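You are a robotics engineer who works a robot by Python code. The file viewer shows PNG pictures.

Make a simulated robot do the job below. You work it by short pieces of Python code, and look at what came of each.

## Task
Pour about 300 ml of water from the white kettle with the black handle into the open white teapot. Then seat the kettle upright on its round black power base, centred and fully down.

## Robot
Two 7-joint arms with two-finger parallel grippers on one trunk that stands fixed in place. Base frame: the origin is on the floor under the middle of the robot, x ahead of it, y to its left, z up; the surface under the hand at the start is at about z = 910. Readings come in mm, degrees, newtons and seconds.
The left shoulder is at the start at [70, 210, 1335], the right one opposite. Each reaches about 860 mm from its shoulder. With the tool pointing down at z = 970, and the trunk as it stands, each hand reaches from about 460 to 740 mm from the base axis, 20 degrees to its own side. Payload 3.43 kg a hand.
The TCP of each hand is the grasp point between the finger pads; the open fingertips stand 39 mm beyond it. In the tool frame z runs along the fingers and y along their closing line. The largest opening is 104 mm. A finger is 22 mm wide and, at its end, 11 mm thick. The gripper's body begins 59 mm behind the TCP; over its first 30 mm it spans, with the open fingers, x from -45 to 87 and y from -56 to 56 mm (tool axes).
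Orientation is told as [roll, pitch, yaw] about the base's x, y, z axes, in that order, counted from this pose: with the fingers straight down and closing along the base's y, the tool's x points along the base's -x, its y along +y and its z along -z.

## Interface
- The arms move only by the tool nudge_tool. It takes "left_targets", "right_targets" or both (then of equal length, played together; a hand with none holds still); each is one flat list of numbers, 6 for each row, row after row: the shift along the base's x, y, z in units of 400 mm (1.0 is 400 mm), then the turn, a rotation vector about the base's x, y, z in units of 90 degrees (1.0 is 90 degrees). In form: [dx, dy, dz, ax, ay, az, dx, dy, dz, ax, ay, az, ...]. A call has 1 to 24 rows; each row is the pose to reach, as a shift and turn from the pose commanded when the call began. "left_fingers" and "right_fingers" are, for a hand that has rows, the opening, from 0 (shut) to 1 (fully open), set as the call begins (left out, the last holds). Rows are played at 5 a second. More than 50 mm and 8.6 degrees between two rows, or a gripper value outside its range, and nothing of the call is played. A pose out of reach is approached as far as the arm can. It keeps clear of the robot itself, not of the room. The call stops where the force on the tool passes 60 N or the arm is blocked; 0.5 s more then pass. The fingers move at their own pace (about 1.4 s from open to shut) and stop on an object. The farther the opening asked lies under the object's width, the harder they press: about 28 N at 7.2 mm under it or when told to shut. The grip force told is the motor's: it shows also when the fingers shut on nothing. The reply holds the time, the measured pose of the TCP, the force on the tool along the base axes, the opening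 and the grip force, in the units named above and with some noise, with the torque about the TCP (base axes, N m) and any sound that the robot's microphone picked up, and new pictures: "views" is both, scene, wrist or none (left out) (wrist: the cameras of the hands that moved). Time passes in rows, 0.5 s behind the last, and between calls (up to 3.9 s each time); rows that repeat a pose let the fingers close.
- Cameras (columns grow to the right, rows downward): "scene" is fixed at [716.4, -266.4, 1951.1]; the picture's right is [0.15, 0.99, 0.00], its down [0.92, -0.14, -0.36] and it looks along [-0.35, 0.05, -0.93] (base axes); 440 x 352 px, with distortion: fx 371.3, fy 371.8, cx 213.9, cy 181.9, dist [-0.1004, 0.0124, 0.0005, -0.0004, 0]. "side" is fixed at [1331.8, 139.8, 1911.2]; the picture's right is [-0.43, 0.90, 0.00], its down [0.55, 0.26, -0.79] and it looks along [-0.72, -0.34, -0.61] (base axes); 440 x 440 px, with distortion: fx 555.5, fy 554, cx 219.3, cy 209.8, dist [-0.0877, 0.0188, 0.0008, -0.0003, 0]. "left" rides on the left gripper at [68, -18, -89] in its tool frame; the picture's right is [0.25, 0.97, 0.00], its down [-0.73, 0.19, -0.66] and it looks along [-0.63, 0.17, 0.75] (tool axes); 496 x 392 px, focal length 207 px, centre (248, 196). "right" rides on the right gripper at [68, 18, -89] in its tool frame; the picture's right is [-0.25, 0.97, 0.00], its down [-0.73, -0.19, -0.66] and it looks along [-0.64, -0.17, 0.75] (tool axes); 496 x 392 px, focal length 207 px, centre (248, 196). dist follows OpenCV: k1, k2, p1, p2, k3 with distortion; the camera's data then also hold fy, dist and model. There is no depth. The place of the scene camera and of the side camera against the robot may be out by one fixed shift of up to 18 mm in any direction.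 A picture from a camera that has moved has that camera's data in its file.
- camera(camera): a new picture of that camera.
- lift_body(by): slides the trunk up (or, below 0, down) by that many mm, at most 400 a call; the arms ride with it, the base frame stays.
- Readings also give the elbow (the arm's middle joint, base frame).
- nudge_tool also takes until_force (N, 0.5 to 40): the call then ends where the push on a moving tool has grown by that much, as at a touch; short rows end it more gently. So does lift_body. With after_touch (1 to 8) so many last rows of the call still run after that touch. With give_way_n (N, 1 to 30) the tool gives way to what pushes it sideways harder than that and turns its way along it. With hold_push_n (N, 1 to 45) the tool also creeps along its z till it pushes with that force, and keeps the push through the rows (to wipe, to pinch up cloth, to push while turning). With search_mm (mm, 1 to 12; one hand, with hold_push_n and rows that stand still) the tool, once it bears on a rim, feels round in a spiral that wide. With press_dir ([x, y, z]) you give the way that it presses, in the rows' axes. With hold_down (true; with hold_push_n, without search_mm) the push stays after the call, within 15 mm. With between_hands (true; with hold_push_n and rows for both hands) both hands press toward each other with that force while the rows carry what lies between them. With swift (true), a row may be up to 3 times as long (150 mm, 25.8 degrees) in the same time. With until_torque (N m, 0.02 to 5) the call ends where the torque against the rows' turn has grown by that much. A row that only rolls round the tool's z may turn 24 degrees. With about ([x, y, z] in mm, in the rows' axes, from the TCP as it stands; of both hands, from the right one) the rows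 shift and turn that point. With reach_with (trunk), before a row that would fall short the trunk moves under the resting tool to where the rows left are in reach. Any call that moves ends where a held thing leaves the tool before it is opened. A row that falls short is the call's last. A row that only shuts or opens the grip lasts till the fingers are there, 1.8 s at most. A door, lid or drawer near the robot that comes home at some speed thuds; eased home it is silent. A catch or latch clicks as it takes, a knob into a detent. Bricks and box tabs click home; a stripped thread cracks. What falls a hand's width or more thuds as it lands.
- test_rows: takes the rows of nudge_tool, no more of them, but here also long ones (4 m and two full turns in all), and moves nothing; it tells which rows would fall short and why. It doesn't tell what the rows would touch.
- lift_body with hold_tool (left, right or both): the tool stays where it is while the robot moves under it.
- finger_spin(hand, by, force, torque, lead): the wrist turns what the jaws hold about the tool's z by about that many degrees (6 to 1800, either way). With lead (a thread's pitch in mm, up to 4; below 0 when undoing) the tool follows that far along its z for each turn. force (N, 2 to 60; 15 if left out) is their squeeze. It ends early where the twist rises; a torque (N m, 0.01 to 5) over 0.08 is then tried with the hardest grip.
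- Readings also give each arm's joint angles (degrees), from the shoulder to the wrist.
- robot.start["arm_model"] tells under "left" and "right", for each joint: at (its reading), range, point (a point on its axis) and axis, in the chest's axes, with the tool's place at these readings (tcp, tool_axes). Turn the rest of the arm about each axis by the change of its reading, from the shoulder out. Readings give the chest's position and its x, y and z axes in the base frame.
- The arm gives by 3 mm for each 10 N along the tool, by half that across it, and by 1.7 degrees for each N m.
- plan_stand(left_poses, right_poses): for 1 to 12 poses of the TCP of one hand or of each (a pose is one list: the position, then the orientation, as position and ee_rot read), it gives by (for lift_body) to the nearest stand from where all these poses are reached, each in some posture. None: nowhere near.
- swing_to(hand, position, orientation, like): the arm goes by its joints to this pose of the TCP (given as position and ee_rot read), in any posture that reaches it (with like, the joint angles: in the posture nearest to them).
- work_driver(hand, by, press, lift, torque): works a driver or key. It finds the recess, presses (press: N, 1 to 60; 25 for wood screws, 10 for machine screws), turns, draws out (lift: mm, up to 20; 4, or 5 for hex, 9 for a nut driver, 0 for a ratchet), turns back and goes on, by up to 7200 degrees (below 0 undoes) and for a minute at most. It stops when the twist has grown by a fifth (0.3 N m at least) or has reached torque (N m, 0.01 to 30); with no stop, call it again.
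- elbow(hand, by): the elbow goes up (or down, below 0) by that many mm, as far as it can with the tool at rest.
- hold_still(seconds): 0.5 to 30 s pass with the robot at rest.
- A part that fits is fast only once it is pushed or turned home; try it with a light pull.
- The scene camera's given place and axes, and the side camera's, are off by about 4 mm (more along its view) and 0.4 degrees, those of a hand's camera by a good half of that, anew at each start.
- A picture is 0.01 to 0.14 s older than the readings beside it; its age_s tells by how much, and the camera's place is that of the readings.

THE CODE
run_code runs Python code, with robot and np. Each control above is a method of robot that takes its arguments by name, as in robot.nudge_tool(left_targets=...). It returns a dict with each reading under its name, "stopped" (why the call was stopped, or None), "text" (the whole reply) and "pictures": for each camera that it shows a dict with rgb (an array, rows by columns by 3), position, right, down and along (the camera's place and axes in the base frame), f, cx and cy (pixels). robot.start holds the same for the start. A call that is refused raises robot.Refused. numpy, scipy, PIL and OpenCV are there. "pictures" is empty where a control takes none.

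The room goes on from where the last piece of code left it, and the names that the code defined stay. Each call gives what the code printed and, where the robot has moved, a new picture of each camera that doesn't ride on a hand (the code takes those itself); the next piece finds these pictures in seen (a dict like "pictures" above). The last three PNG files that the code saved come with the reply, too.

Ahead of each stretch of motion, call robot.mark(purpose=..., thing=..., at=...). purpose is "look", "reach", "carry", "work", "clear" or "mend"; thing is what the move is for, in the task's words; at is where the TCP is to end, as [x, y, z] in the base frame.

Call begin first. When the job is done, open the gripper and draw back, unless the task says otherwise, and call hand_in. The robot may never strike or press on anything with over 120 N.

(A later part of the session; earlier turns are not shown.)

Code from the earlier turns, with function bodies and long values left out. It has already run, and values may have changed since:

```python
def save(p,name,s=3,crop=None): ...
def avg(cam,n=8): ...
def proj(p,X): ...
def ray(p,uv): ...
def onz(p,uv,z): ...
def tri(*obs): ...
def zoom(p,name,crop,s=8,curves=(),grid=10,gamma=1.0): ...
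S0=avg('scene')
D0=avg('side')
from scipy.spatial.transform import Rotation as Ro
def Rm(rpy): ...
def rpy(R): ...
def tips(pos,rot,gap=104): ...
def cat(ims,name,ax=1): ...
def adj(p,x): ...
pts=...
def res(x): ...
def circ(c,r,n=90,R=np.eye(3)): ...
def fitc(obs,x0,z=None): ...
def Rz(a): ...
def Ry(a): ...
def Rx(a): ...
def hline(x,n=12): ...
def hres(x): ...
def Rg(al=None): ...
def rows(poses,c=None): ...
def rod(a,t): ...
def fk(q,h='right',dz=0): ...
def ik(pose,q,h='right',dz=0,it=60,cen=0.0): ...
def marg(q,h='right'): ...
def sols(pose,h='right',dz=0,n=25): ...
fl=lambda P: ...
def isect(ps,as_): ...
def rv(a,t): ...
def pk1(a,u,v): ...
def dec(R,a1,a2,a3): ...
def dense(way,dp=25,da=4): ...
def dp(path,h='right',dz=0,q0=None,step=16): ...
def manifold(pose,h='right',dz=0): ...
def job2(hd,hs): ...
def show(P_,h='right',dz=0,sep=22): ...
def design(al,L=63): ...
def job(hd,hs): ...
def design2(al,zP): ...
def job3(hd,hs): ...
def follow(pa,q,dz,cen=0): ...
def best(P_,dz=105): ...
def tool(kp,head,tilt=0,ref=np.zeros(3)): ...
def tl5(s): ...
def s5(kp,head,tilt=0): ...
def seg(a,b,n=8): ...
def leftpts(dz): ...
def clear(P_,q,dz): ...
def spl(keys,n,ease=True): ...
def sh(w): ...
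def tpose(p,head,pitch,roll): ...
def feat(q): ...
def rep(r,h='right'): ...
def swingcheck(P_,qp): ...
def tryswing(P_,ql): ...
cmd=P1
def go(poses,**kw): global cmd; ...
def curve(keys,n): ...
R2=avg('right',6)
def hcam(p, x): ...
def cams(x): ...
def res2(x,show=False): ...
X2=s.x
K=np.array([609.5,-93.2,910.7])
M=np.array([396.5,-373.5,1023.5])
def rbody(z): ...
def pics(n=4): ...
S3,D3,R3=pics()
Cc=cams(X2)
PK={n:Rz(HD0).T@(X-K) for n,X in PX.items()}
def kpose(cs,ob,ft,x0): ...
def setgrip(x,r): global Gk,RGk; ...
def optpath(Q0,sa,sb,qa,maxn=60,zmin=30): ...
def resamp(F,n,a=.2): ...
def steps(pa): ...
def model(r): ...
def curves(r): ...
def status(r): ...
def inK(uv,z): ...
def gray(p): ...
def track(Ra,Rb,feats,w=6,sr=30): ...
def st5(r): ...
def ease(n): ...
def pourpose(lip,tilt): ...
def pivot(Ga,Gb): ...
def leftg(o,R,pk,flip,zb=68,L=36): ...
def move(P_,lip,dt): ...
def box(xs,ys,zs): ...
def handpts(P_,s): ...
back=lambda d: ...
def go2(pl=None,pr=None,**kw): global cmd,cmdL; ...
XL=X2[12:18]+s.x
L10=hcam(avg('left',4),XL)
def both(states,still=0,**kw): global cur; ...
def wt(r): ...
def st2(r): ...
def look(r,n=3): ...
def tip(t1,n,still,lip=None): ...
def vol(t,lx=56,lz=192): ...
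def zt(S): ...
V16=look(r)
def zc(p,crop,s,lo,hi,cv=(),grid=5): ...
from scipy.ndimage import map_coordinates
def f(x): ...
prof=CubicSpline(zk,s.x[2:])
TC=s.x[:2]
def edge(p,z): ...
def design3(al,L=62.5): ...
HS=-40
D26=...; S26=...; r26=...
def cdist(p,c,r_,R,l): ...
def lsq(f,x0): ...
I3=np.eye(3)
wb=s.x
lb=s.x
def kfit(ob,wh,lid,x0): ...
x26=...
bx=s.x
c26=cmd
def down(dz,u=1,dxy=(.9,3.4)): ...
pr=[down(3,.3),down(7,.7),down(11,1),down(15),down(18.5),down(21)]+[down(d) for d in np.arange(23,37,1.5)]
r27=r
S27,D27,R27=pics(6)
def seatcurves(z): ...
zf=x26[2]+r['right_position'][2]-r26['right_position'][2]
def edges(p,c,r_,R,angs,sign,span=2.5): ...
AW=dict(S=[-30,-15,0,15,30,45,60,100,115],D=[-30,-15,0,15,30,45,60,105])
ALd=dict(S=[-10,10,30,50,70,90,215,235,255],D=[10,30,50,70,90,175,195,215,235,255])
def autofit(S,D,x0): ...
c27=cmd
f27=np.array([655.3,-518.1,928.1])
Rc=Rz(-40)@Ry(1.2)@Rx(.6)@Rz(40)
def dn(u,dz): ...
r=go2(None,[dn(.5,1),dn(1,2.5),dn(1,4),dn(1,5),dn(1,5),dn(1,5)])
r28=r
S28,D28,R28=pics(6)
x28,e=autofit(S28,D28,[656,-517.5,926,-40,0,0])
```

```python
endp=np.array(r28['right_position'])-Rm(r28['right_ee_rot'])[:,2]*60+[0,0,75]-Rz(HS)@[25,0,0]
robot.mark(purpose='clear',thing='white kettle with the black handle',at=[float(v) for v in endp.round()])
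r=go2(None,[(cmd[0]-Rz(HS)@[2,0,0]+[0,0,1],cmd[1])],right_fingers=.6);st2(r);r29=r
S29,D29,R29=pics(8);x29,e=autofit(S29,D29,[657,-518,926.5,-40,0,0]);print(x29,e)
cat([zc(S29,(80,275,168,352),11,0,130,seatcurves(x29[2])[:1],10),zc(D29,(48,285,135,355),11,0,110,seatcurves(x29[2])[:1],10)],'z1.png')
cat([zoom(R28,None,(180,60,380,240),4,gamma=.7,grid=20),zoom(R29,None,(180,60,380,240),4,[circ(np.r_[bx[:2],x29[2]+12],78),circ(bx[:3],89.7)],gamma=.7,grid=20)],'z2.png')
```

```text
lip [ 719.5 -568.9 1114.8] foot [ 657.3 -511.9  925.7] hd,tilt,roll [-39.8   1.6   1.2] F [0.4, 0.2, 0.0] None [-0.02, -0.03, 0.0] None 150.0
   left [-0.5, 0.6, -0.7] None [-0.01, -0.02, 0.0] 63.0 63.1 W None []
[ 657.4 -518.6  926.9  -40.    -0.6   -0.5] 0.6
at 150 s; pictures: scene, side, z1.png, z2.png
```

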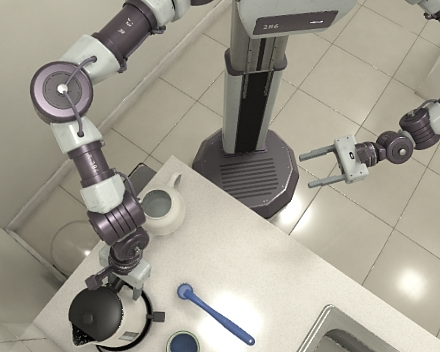

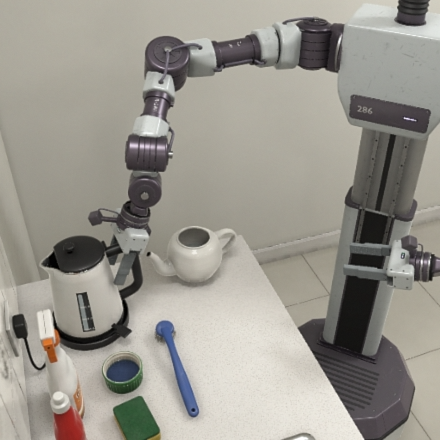

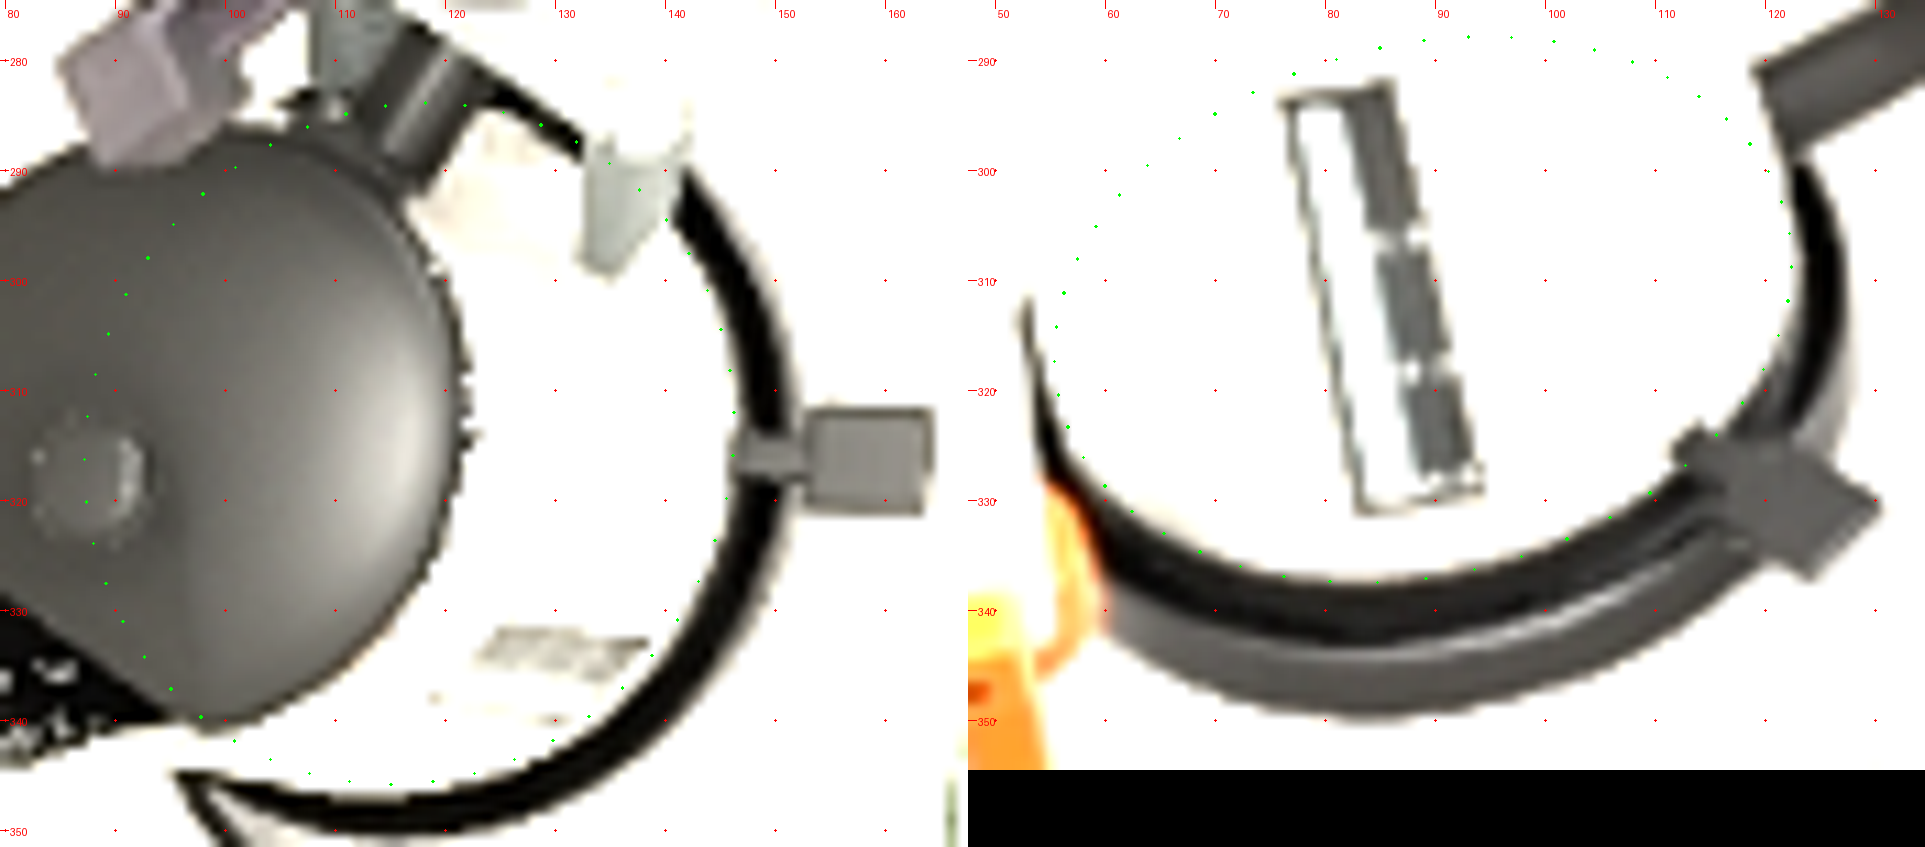

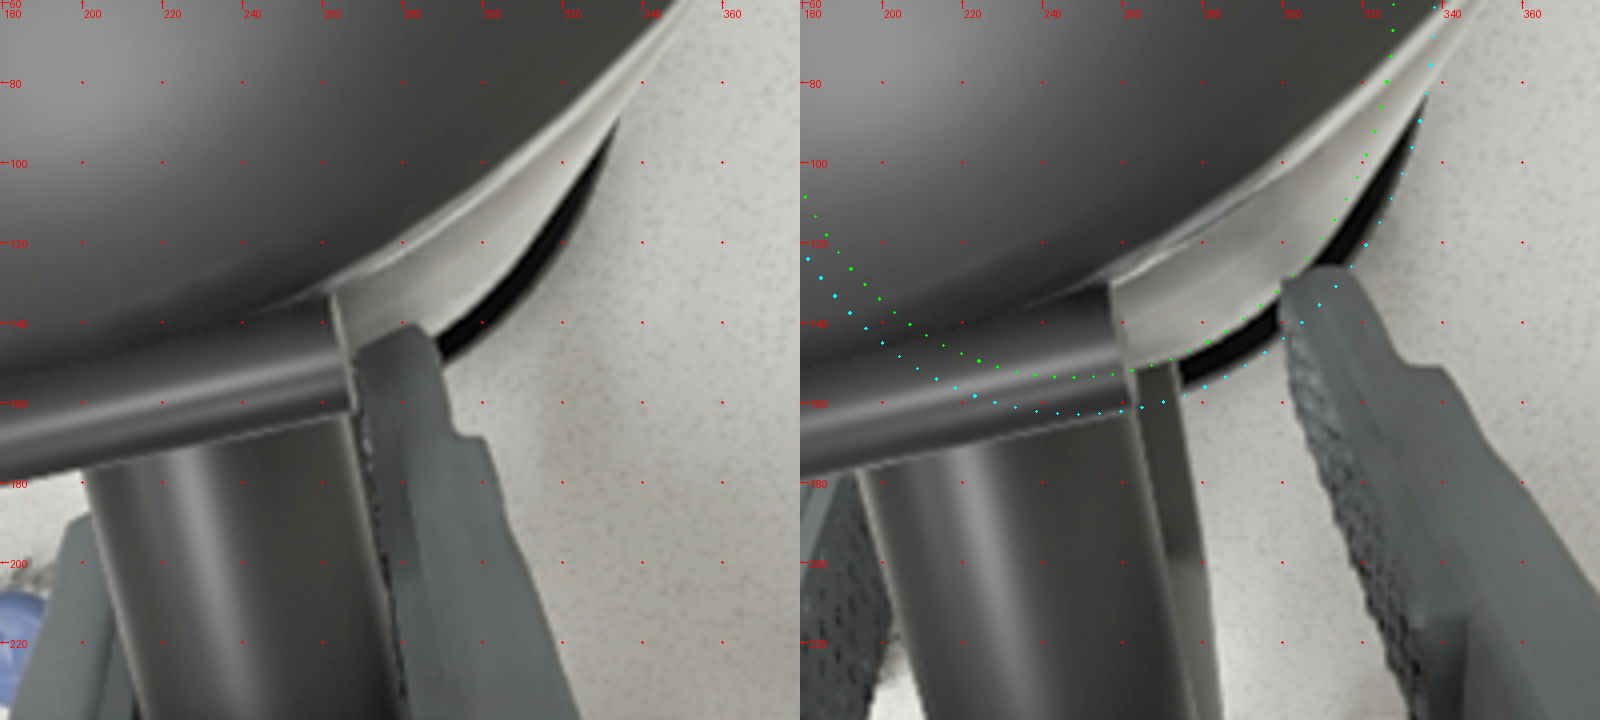

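```python
S29,D29,R29=pics(16);L29=hcam(avg('left',12),XL)
u=proj(L29,[657,-518,1000])[0];print(u)
cr=(int(u[0])-60,max(0,int(u[1])-60),int(u[0])+60,int(u[1])+70)
zoom(L29,'q1.png',cr,8,seatcurves(927)+[circ(bx[:3],89.7,50)],gamma=.7)
cat([zc(Cc['D'],(48,285,135,355),11,0,255,(),10),zc(D29,(48,285,135,355),11,0,255,(),10)],'q2.png')
# bias of the same fit on the kettle as it stood flat at the start
AW0,AL0=AW,ALd
AW=dict(S=[-110,-90,-70,-50,-30],D=[-30,-15,0,15,30,45,60,75]);ALd=dict(S=[70,90,140,215,235,255,275,295],D=[60,80,100,120,215,235,255,275,295])
print(autofit(Cc['S'],Cc['D'],np.r_[K,-3,0,0]),K);AW,ALd=AW0,AL0
```

```text
[160.21219425  21.82554432]
(array([608.5, -92.7, 911.1,  -3. ,   0.7,   0. ]), np.float64(0.23)) [609.5 -93.2 910.7]
at 150 s; pictures: q1.png, q2.png
```

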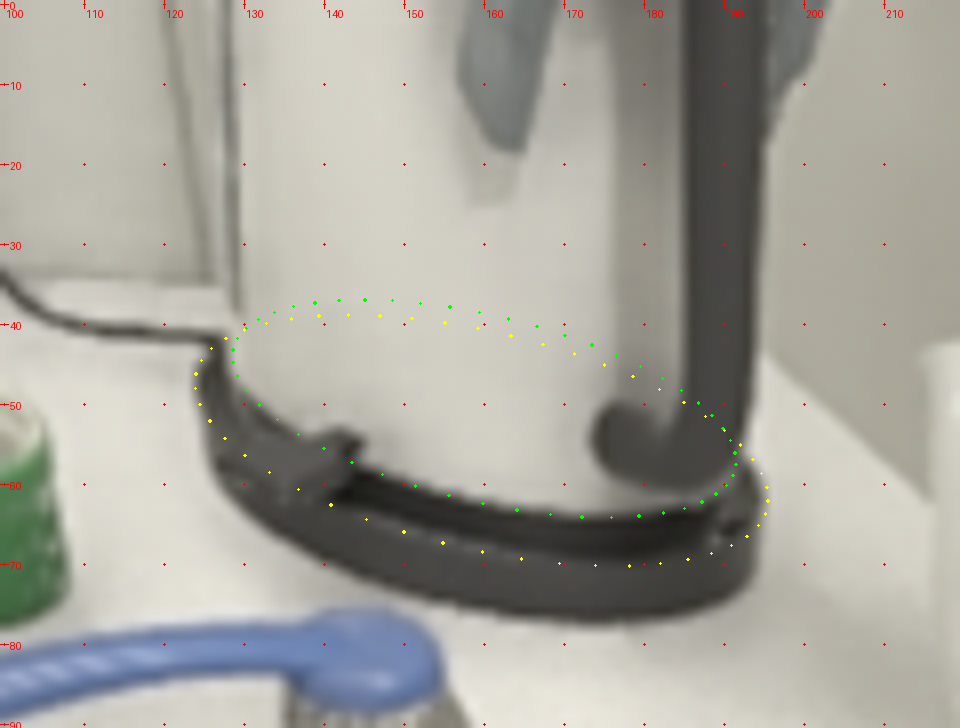

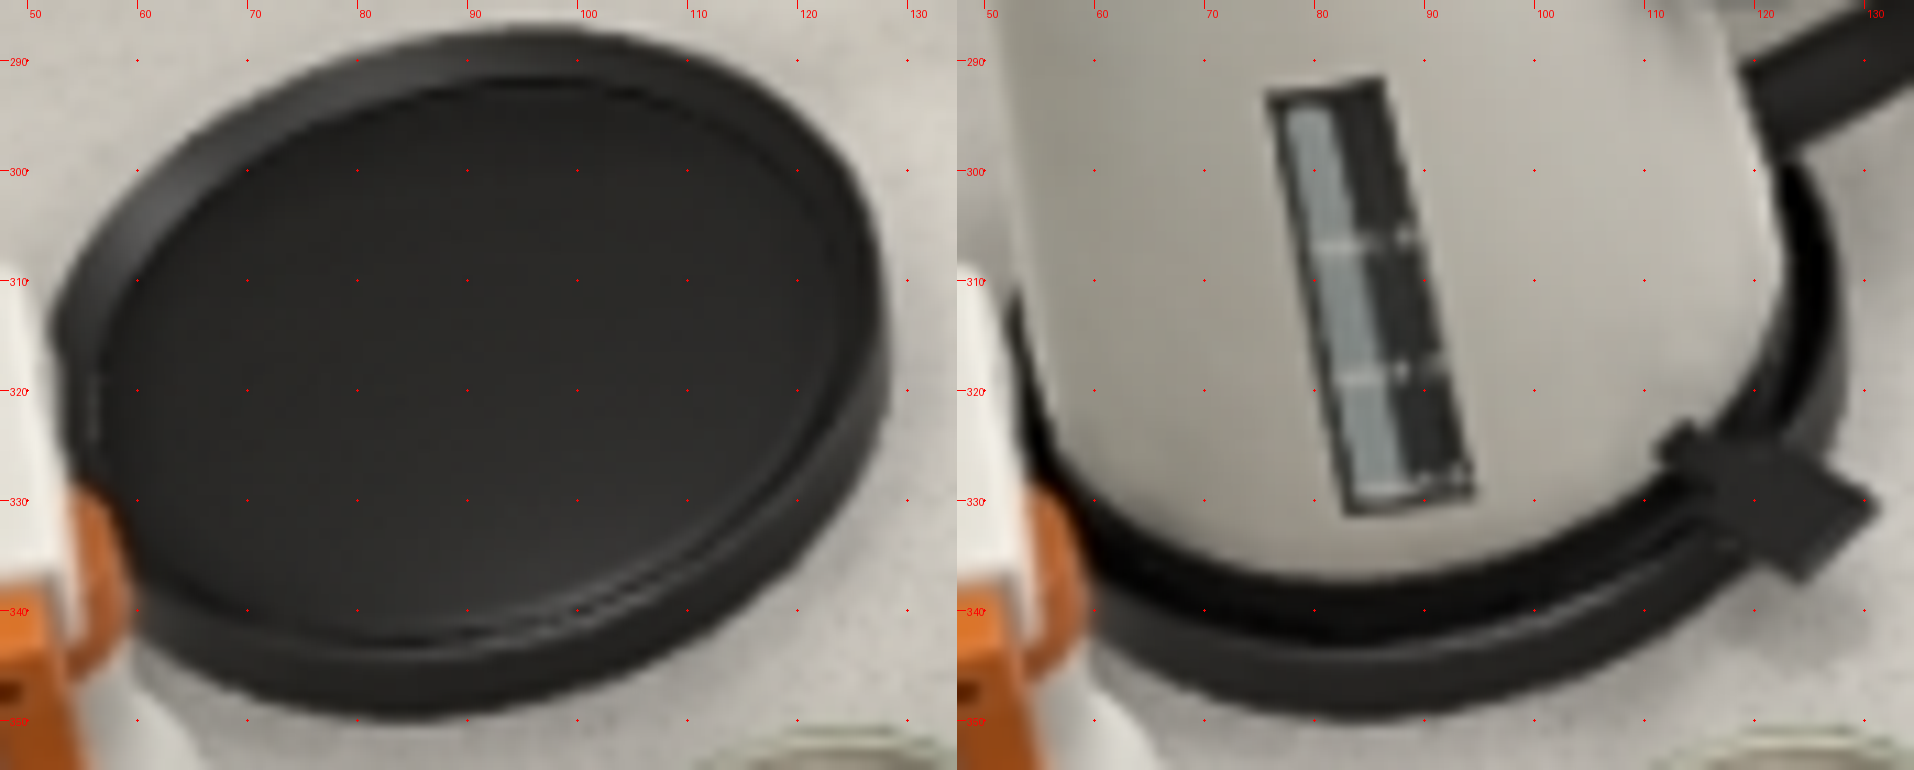

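```python
def prof_r(p,c,z,angs,rr):
    g_=(p['rgb'].astype(float).mean(2));o_=[]
    for a in np.radians(angs):
        uv=proj(p,np.c_[c[0]+rr*np.cos(a),c[1]+rr*np.sin(a),z+0*rr]);o_.append(map_coordinates(g_,[uv[:,1],uv[:,0]],order=3))
    return np.array(o_)
def minima(p,c,r_,angs,span=1.6):
    g_=p['rgb'].astype(float).mean(2);o_=[]
    for a in np.radians(angs):
        P3=lambda a:c+[r_*np.cos(a),r_*np.sin(a),0];u=proj(p,P3(a))[0];t=proj(p,P3(a+.01))[0]-u;t/=np.linalg.norm(t);nn=np.array([t[1],-t[0]]);dd=np.arange(-span,span,.05)
        v=sum(map_coordinates(g_,(u+k*t+np.outer(dd,nn))[:,::-1].T,order=3) for k in(-1.5,-.75,0,.75,1.5));o_.append(tuple(u+nn*dd[v.argmin()]))
    return o_
bc_=lambda z:np.r_[bx[:2],z]
OB=[]  # camera key, image, circle, points
def add(k,p,c,l): OB.append((k,p,c,l))
add('S',Cc['S'],'top',edges(Cc['S'],bc_(930),90,I3,list(range(180,300,10))+[335,345],1))
add('S',Cc['S'],'foot',edges(Cc['S'],bc_(911.7),90,I3,range(40,120,10),1))
add('S',Cc['S'],'line',minima(Cc['S'],bc_(925.5),79.5,range(240,315,8)))
add('D',Cc['D'],'top',edges(Cc['D'],bc_(930),90,I3,range(150,300,10),1))
add('D',Cc['D'],'foot',edges(Cc['D'],bc_(911.7),90,I3,range(10,120,10),1))
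add('D',Cc['D'],'line',minima(Cc['D'],bc_(925.5),79.5,range(190,245,6)))
add('R1',Cc['R1'],'top',edges(Cc['R1'],bc_(930),90,I3,[-62,-58,-35,-28,-20,-10,0,10],1,3))
add('R1',Cc['R1'],'foot',edges(Cc['R1'],bc_(911.7),89,I3,range(55,160,10),1,3))
add('R1',Cc['R1'],'line',minima(Cc['R1'],bc_(925.3),79.5,range(-70,-20,6),2.5))
kc=lambda:x29[:3]+[0,0,wb[0]]
add('S',S29,'k',edges(S29,kc(),78,I3,list(range(-35,70,8))+[100,108,116],-1))
add('D',D29,'k',edges(D29,kc(),78,I3,list(range(-30,72,8))+[100,110,120],-1))
add('R29',R29,'k',edges(R29,kc(),78,I3,[152,156,160,164,168],-1,3))
add('R29',R29,'top',edges(R29,bc_(930),89,I3,[151,155,159,163,167,194,198,202,206],1,3))
ck=['S','D','R1','R29']
def f(x,show=False):
    c=x[:2];cir=dict(top=(np.r_[c,x[2]],x[3]),foot=(np.r_[c,911.2],x[3]),line=(np.r_[c,x[4]],x[5]),k=(np.r_[c+x[6:8],x[8]+wb[0]],x[9]));o_=[]
    for k,p,n,l in OB:
        i=ck.index(k);e=np.array(cdist(p,*cir[n],I3,np.array(l)+x[10+2*i:12+2*i]))+x[18+i]*dict(top=-1,foot=-1,line=0,k=1)[n];o_+=list(e/.25)
        if show: print(k,n,e.round(1))
    return np.r_[o_,x[10:18]/.7,x[18:22]/.3,(x[9]-78)/.7]
s=lsq(f,np.r_[bx[:2],930,90,925.5,79.5,1,-1,927,78,np.zeros(12)]);f(s.x,True);sd=np.sqrt(np.diag(np.linalg.inv(s.jac.T@s.jac)))
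for n,v,e in zip('bx by ztop rout zline rline dx dy zfoot rk'.split(),s.x,sd): print(n,round(v,2),round(e,2))
print(s.x[10:].round(2))
rr=np.arange(70,100,1.);print(rr);print(prof_r(Cc['R1'],bx[:2],926,range(-36,-22,2),rr).mean(0).round());print(prof_r(Cc['S'],bx[:2],926,range(240,290,3),rr).mean(0).round());print(prof_r(Cc['S'],bx[:2],926,range(50,110,3),rr).mean(0).round())
```

```text
code70:7: RuntimeWarning: invalid value encountered in divide
  dd=np.arange(-span,span,.05);uv=u+np.outer(dd,nn);v=np.gradient(map_coordinates(g_,[uv[:,1],uv[:,0]],order=3))*sign;w=np.clip(v-.4*v.max(),0,None);o_.append(tuple(u+nn*(w*dd).sum()/w.sum()))
S top [ 0.3  0.2  0.4  0.1  0.2  0.2  0.1  0.2 -0.1 -0.2 -0.1 -0.1 -0.5 -0.2]
S foot [-0.2 -0.1  0.1  0.  -0.2  0.3  0.4  0.7]
S line [1.4 1.  1.5 1.2 1.1 1.2 1.1 1.1 0.9 1. ]
D top [ 0.   0.2 -0.   0.1  0.1 -0.2  0.1  0.   0.1  0.1  0.1  0.1  0.1  0.1  0.1]
D foot [-0.4 -0.6 -0.8 -0.4 -0.4 -0.4 -0.4 -0.4 -0.2 -0.3 -0.2]
D line [0.9 0.7 0.8 0.9 1.1 1.3 1.5 1.5 1.5 1.3]
R1 top [-1.84467435e+19 -1.84467435e+19 -6.00000000e-01 -4.00000000e-01 -1.10000000e+00 -6.00000000e-01 -4.00000000e-01 -3.00000000e-01]
R1 foot [-0.3 -0.5 -0.5 -0.4 -0.2 -0.2 -0.  -0.   0.1  0.2  0.1]
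R1 line [-2.3 -2.3 -2.3 -2.3 -2.3  1.3  1.2  1.   0.9]
S k [-2.3 -1.2 -0.9 -0.4 -0.3 -0.  -0.4 -0.6 -0.8 -0.7 -0.  -0.5 -0.4 -0.7 -0.7 -0.8 -0.6]
D k [-0.3  0.1  0.3  0.4  0.5  0.5  0.5  0.3  0.5  0.4  0.3  0.2  0.2 -0.3 -0.3 -1. ]
R29 k [-1.7 -1.7 -1.7 -1.8 -1.8]
R29 top [0.8 0.8 0.8 0.8 1.  0.7 0.6 0.4 0.5]
bx 655.77 0.59
by -517.29 0.57
ztop 930.0 0.7
rout 90.0 0.37
zline 925.5 0.44
rline 79.5 0.34
dx 1.0 0.37
dy -1.0 0.37
zfoot 927.0 0.75
rk 78.0 0.26
[0. 0. 0. 0. 0. 0. 0. 0. 0. 0. 0. 0.]
[70. 71. 72. 73. 74. 75. 76. 77. 78. 79. 80. 81. 82. 83. 84. 85. 86. 87. 88. 89. 90. 91. 92. 93. 94. 95. 96. 97. 98. 99.]
[ 41.  41.  43.  46.  44.  34.  21.  18.  28.  42.  48.  47.  46.  45.  45.  45.  45.  45.  45.  45.  46.  45.  41.  39.  46.  71. 113. 158. 189. 200.]
[ 33.  32.  31.  30.  29.  26.  25.  27.  34.  44.  53.  57.  56.  55.  54.  54.  53.  48.  43.  46.  64.  95. 130. 157. 169. 170. 166. 164. 165. 167.]
[ 86.  86.  85.  84.  82.  77.  73.  68.  61.  53.  42.  32.  26.  24.  23.  23.  26.  33.  44.  56.  68.  82. 103. 128. 151. 166. 172. 173. 172. 171.]
at 150 s; pictures: none, as the robot has not moved
```

```python
OB=[o_ for o_ in OB if o_[2]!='line' and not(o_[0]=='R1' and o_[2]=='top') and not(o_[0]=='S' and o_[2]=='k')]
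add('R1',Cc['R1'],'top',edges(Cc['R1'],bc_(930),90,I3,[-35,-28,-20,-10,0,10],1,3))
add('S',Cc['S'],'line',minima(Cc['S'],bc_(925.5),76.5,range(240,315,8)))
add('D',Cc['D'],'line',minima(Cc['D'],bc_(925.5),76.5,range(190,245,6)))
add('R1',Cc['R1'],'line',minima(Cc['R1'],bc_(925.5),77,range(-40,-5,4),2.5))
add('S',S29,'k',edges(S29,kc(),78,I3,list(range(-20,70,8))+[100,108,116],-1))
s=lsq(f,np.r_[bx[:2],930,90,925.5,77,1,-1,927,78,np.zeros(12)]);f(s.x,True);sd=np.sqrt(np.diag(np.linalg.inv(s.jac.T@s.jac)))
for n,v,e in zip('bx by ztop rout zline rline dx dy zfoot rk'.split(),s.x,sd): print(n,round(v,2),round(e,2))
print(s.x[10:].round(2))
cat([zoom(V16[1],None,(245,192,300,275),11,gamma=.6),zoom(L10,None,(140,170,310,250),7,gamma=.6)],'q3.png')
```

```text
S top [-0.1 -0.1  0.1 -0.2  0.   0.   0.   0.1 -0.1 -0.1 -0.   0.  -0.3  0.1]
S foot [-0.1 -0.1  0.1 -0.  -0.3  0.2  0.2  0.5]
D top [-0.   0.1 -0.1 -0.   0.  -0.3 -0.  -0.1  0.   0.   0.  -0.  -0.   0.   0. ]
D foot [ 0.1 -0.1 -0.3  0.1  0.1  0.1  0.1 -0.   0.2 -0.  -0. ]
R1 foot [ 0.1 -0.1 -0.1 -0.1  0.1  0.   0.1 -0.  -0.  -0.  -0.2]
D k [-0.4 -0.2  0.  -0.   0.1  0.   0.1 -0.1  0.1  0.   0.  -0.1  0.1  0.1  0.3 -0.2]
R29 k [ 0.   0.   0.  -0.  -0.1]
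R29 top [-0.  -0.  -0.  -0.   0.2  0.1 -0.  -0.1 -0. ]
R1 top [ 0.1  0.2 -0.5  0.   0.2  0.3]
S line [ 0.2 -0.2  0.3  0.1 -0.   0.   0.   0.1 -0.1 -0. ]
D line [-0.3 -0.5 -0.3 -0.3 -0.   0.2  0.4  0.5  0.6  0.2]
R1 line [ 0.2  0.1  0.  -0.1 -0.1 -0.2 -0.  -0.2 -0.2]
S k [-0.3  0.2  0.3  0.5  0.3 -0.  -0.2 -0.2 -0.2 -0.1  0.1 -0.2 -0.1 -0.1  0.1]
bx 656.49 0.59
by -517.23 0.57
ztop 931.42 0.68
rout 89.87 0.37
zline 926.61 0.46
rline 76.01 0.35
dx 0.1 0.38
dy -0.24 0.4
zfoot 931.16 0.73
rk 79.23 0.27
[ 0.02 -0.06 -0.25 -0.29  0.48 -0.31 -0.17  0.35  0.09  0.    0.2   0.05]
at 150 s; pictures: q3.png
```

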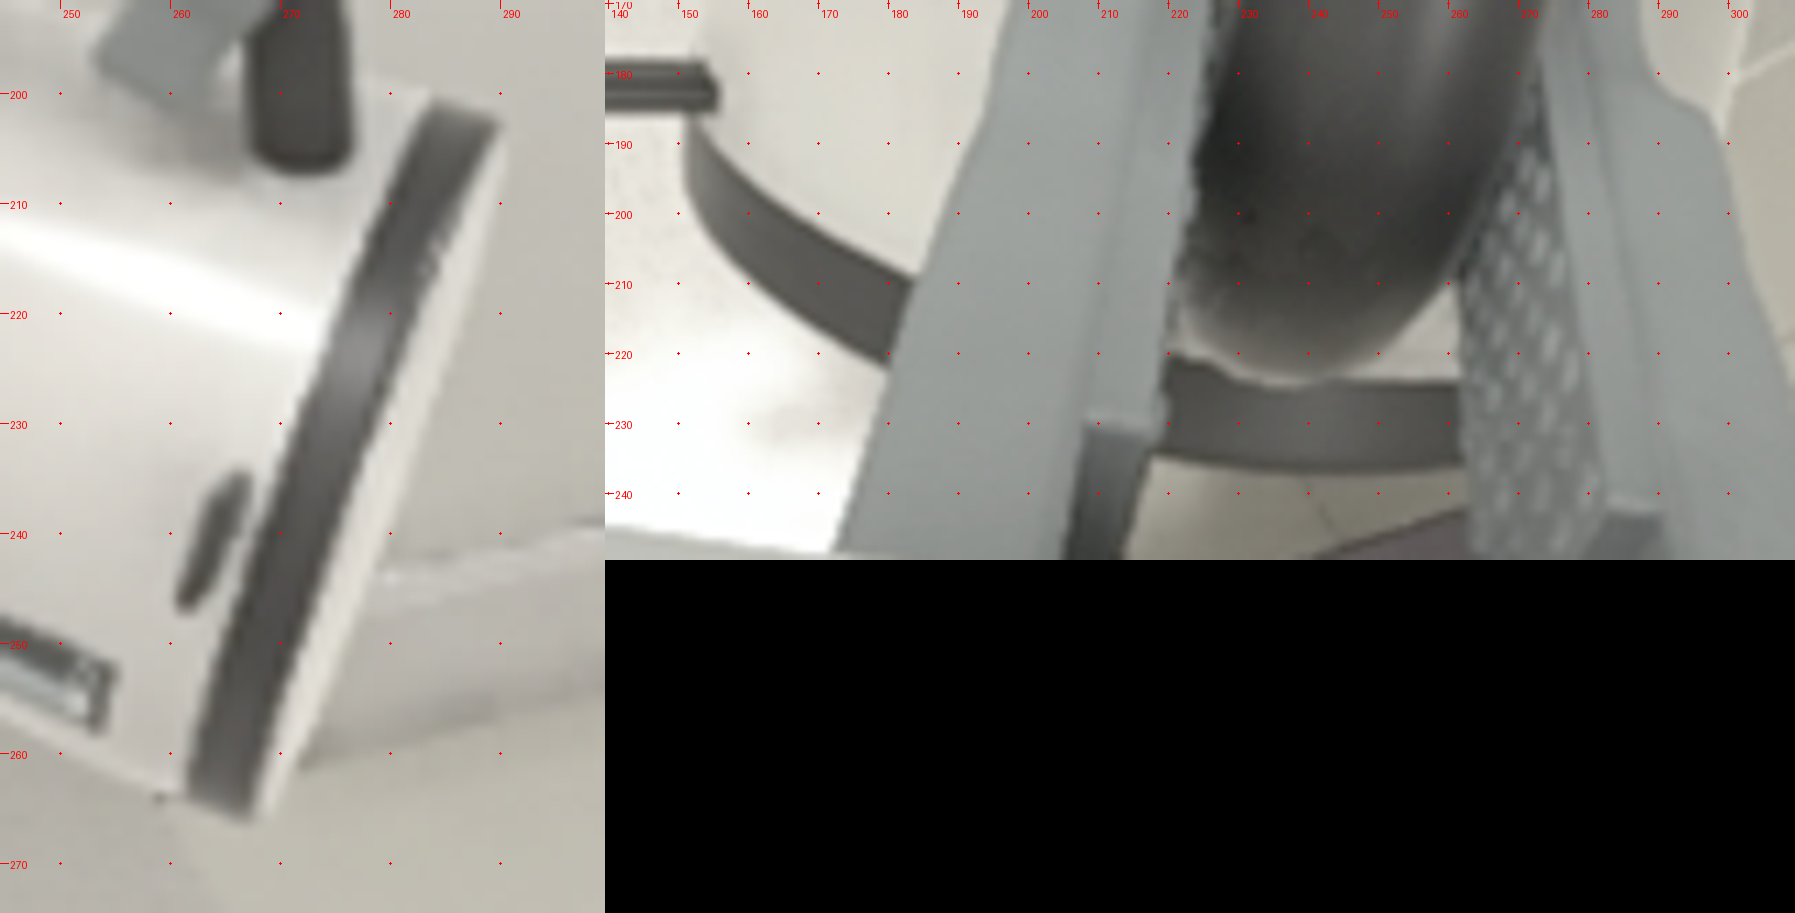

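```python
R2c=hcam(R2,X2[18:24])
X,e=tri((R2c,(167.3,22.7)),(R3,(144,51.7)));print('hinge corner',X,e)
def two(p,a,b,Lh):
    A=ray(p,a);Bv=ray(p,b);A/=-A[2];Bv/=-Bv[2];t=Lh/np.linalg.norm(A-Bv);m=p['position']+t*(A+Bv)/2;return m,(A+Bv)/2
def sil_z(p,a,b,Lh,hd,rc=3.4):
    m,d=two(p,a,b,Lh);f_=d@Rz(hd)@[1,0,0];return m[2]+rc*f_/np.hypot(1,f_)
for Lh in(26,27,28):
    z0=sil_z(R3,(144,51.7),(245.6,15.6),Lh,-3);z1=sil_z(R29,(156.5,183.5),(263.3,162),Lh,-40);print(Lh,round(z0,1),round(z1,1),'rise',round(z1-z0,1))
for n,a,b in(('knob',(87.6,318.2),(68.3,245.5)),('sw1',(164.3,311.5),(131.3,330.7)),('lip',(74.5,345),(39.3,264.5))):
    X,e=tri((S29,a),(D29,b));X0,_=tri((Cc['S'],pts[n]['S']),(Cc['D'],pts[n]['D']));print(n,X,e,'rise',round(X[2]-X0[2],1))
cat([zoom(R3,None,(115,0,260,70),8,gamma=.6),zoom(R29,None,(135,120,280,195),8,gamma=.6)],'q4.png',0)
```

```text
hinge corner [ 548.5  -75.5 1103.1] [array([-0.9, -1.1]), array([1.3, 1.3])]
26 1109.8 1125.7 rise 15.9
27 1108.3 1123.9 rise 15.7
28 1106.8 1122.2 rise 15.4
knob [ 667.3 -525.3 1149.9] [array([ 0.1, -0.1]), array([-0.1, -0. ])] rise 14.7
sw1 [ 666.4 -392.   946.2] [array([-0.1,  0.1]), array([ 0.2, -0. ])] rise 12.0
lip [ 717.5 -567.1 1120.2] [array([-0.4,  0.3]), array([0.5, 0. ])] rise 18.0
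at 150 s; pictures: q4.png
```

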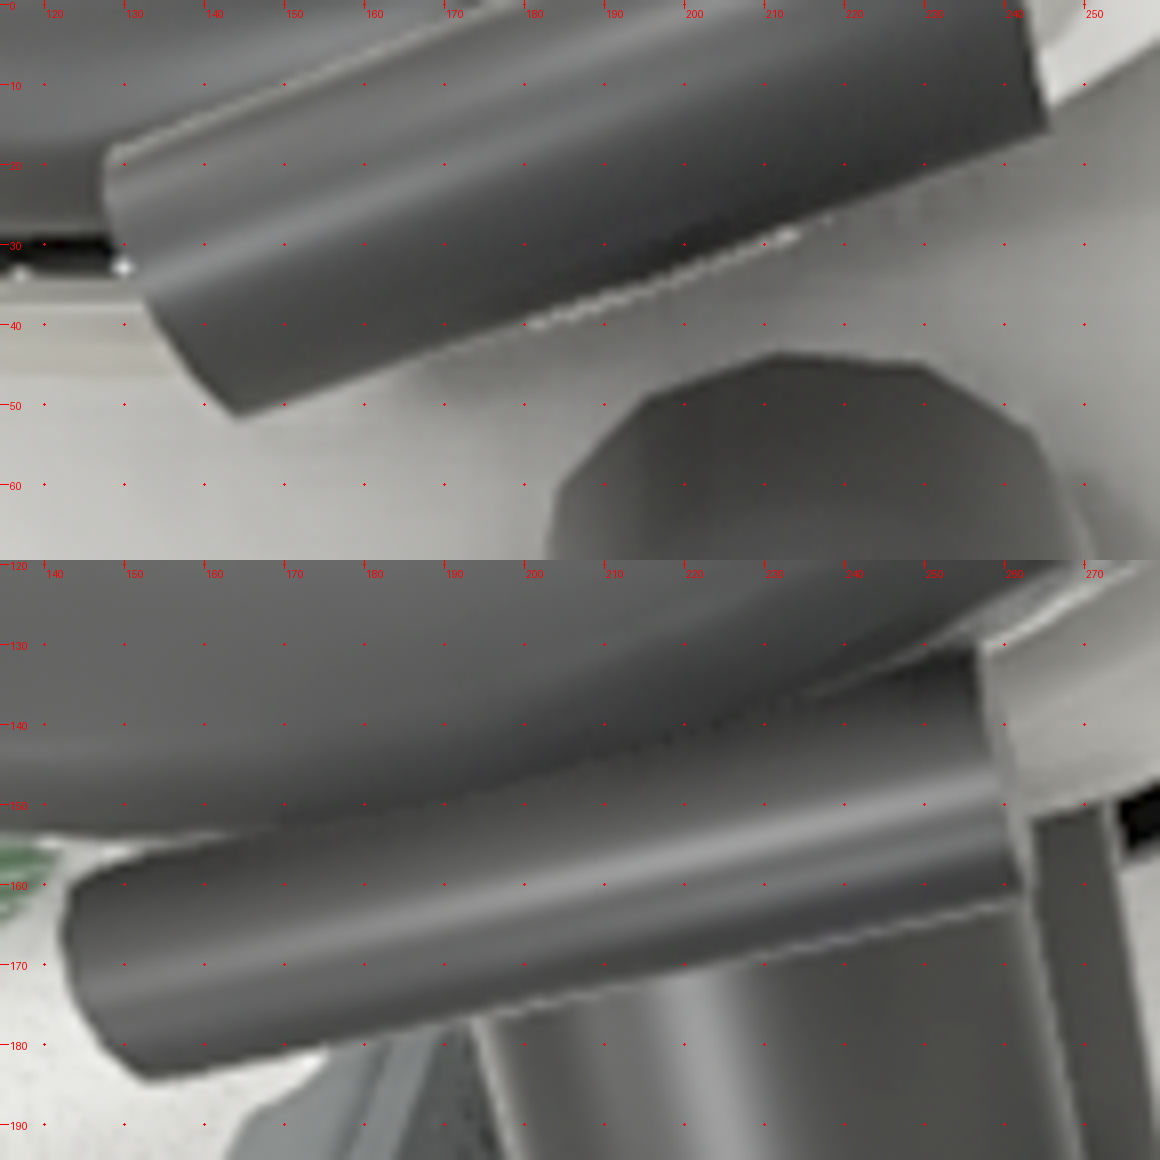

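```python
pr=curve([cmd,(cmd[0]-cmd[1][:,2]*60+[0,0,8],cmd[1]),(endp,cmd[1])],9)
tt=robot.test_rows(right_targets=rows(pr))['text'];print(tt)
if tt=='every row is in reach':
    r=go2(None,pr,right_fingers=1.0);rep(r)
    S30,D30,R30=pics(6);print(autofit(S30,D30,x29))
    save(np.hstack([S0['rgb'][130:],S30['rgb'][130:]]),'f1.png',2.2);save(np.hstack([D0['rgb'][190:],D30['rgb'][190:]]),'f2.png',2.2);save(R30,'f3.png',2.5)
```

```text
every row is in reach
{'stopped': None, 'time': 152.3, 'right_position': [555.8, -430.9, 1197.1], 'right_ee_rot': [-1.3, 24.0, 139.6], 'right_ft_force': [0.7, 0.0, -0.8], 'right_wrist_torque': [0.02, -0.05, 0.02], 'right_finger_gap': 103.1, 'right_gripper_force': 0.1, 'right_joint angles': [111.0, 55.6, -120.1, 98.4, -70.8, -14.0, -9.2], 'right_elbow': [282.4, -486.3, 1503.8], "right joints allow a turn about the tool's z of": [180.0, -170.0], 'chest position': [5.1, -0.4, 1438.5]}
(array([ 657.4, -518.6,  926.9,  -40. ,   -0.5,   -0.5]), np.float64(0.6))
at 152 s; pictures: scene, side, f1.png, f2.png, f3.png
```

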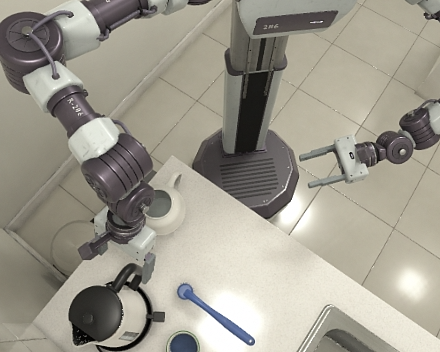

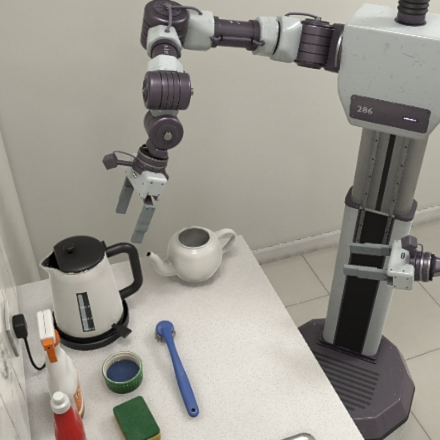

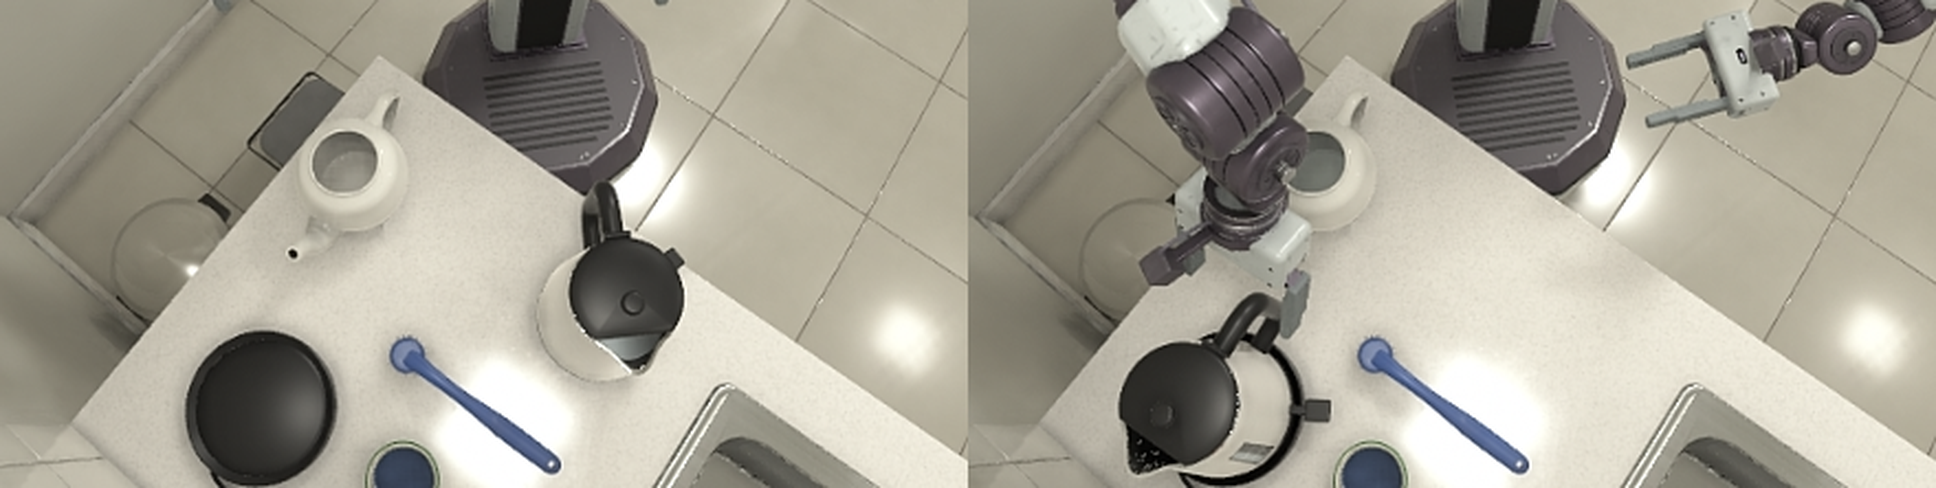

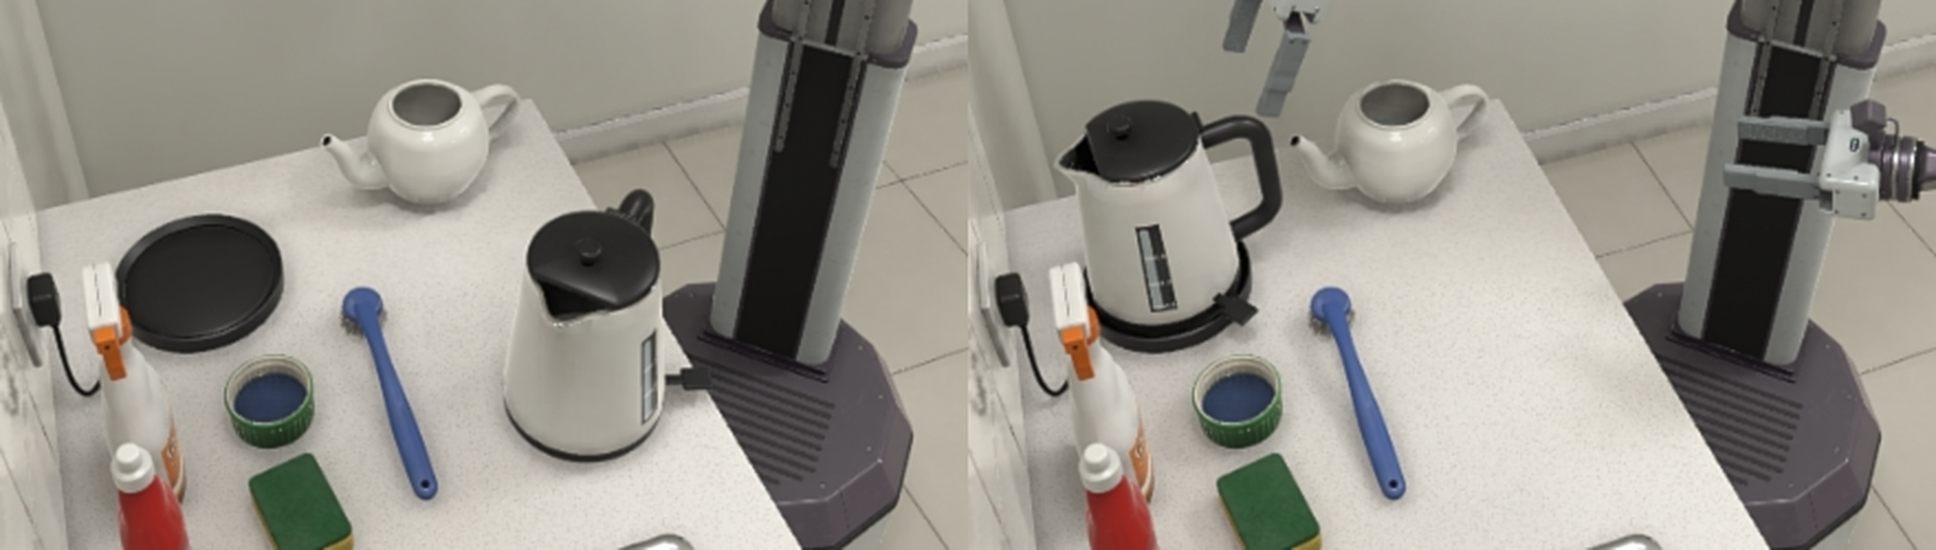

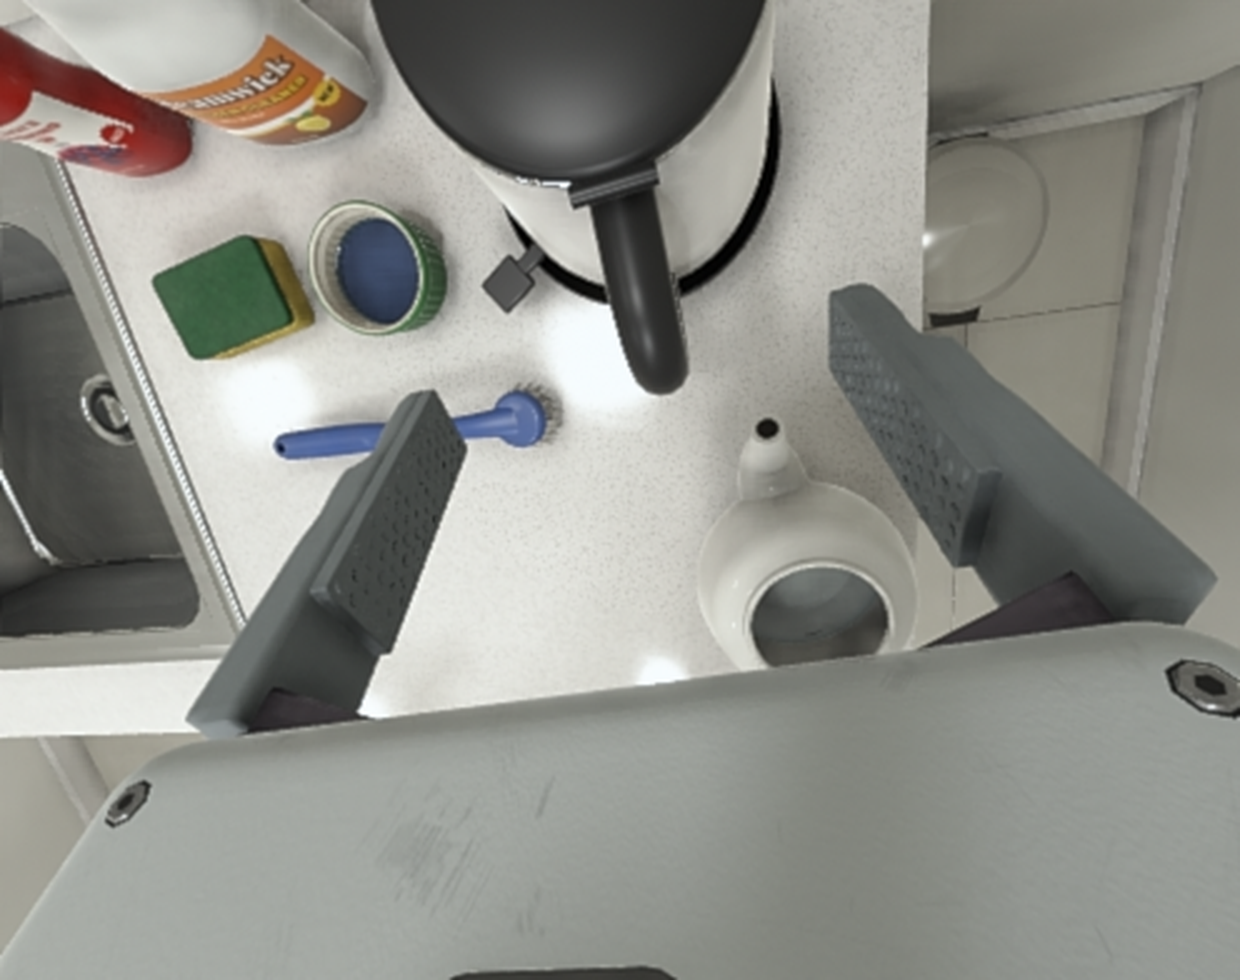

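```python
lv=[circ(np.r_[TC,910.7+z],prof(z)-3.5,80) for z in(28,35,42)]
Kf=np.array([656.6,-517.5,926.4]);sw=[np.array([Kf+Rz(-40)@PK[n] for n in('sw1','sw2','p1','p2')])]
cat([zc(R30,(295,218,362,270),11,20,160,(),10),zc(R30,(295,218,362,270),11,20,160,lv+[circ(M,38.4,50)],10)],'g1.png')
cat([zoom(R30,None,(185,90,230,130),12,sw,gamma=.7),zoom(D30,None,(100,310,145,350),12,sw,gamma=.7),zoom(S30,None,(135,295,180,335),12,sw,gamma=.7)],'g2.png')
print([(z,round(np.trapezoid(np.pi*(prof(np.linspace(5.5,z,50))-3.5)**2,np.linspace(5.5,z,50))/1000)) for z in(28,35,42)])
```

```text
[(28, 214), (35, 301), (42, 393)]
at 152 s; pictures: g1.png, g2.png
```

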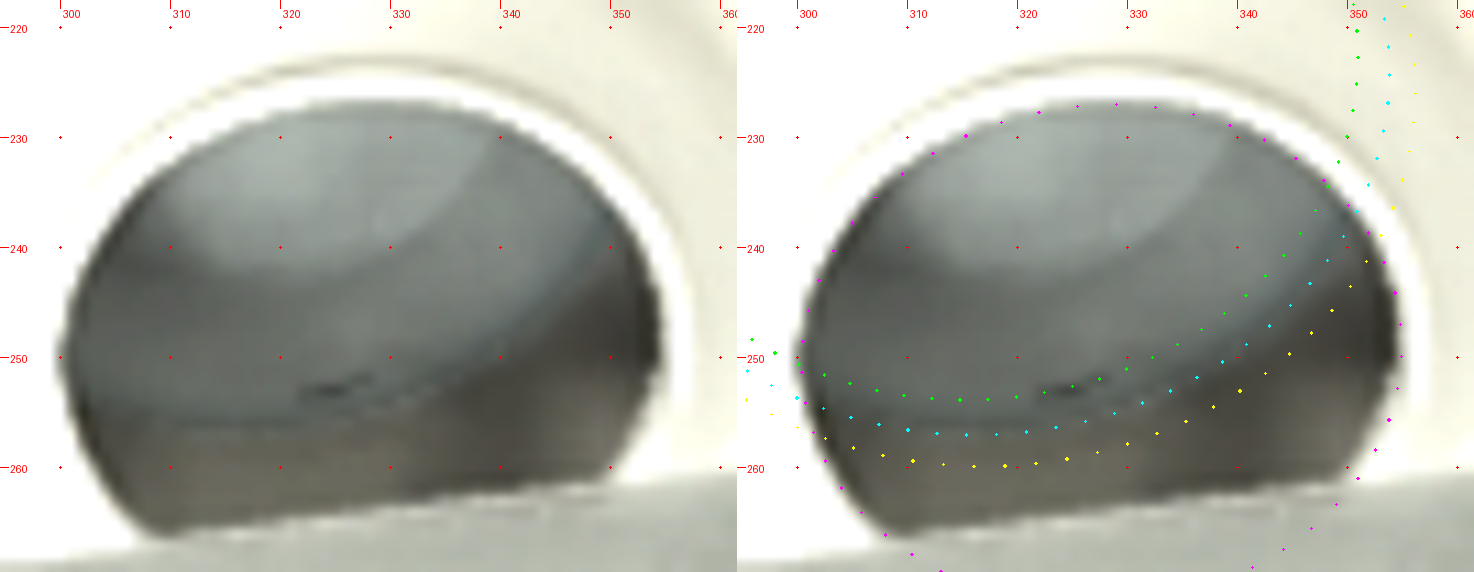

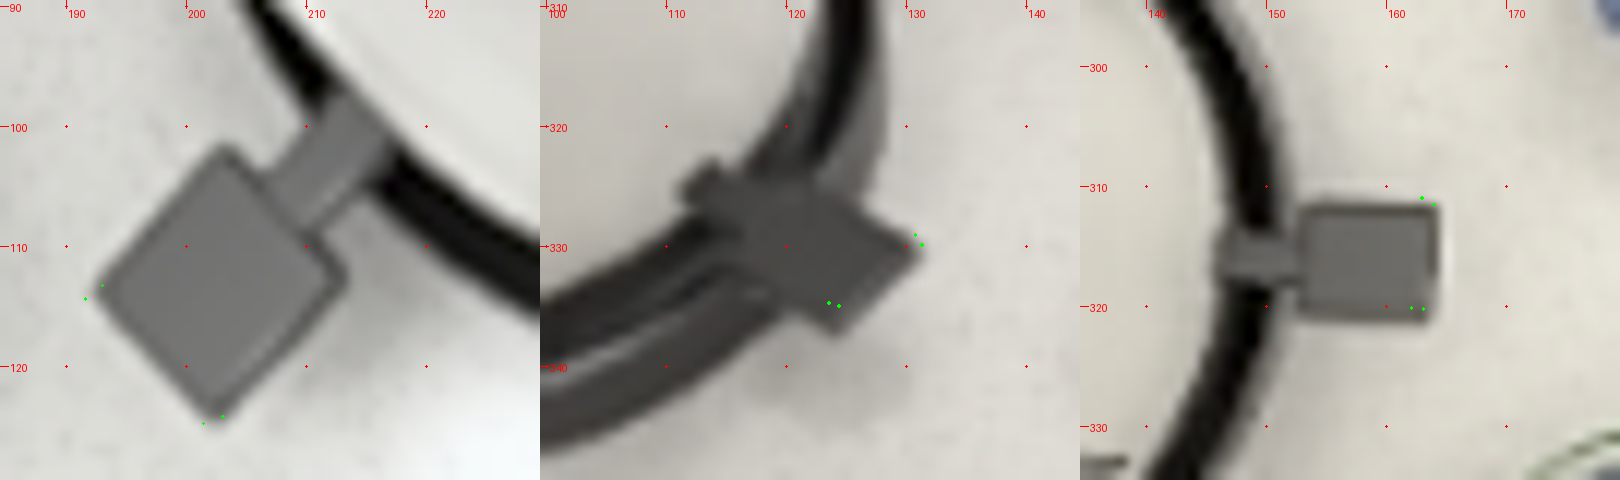

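Request:
hand_in()

```text
Handed in.
```

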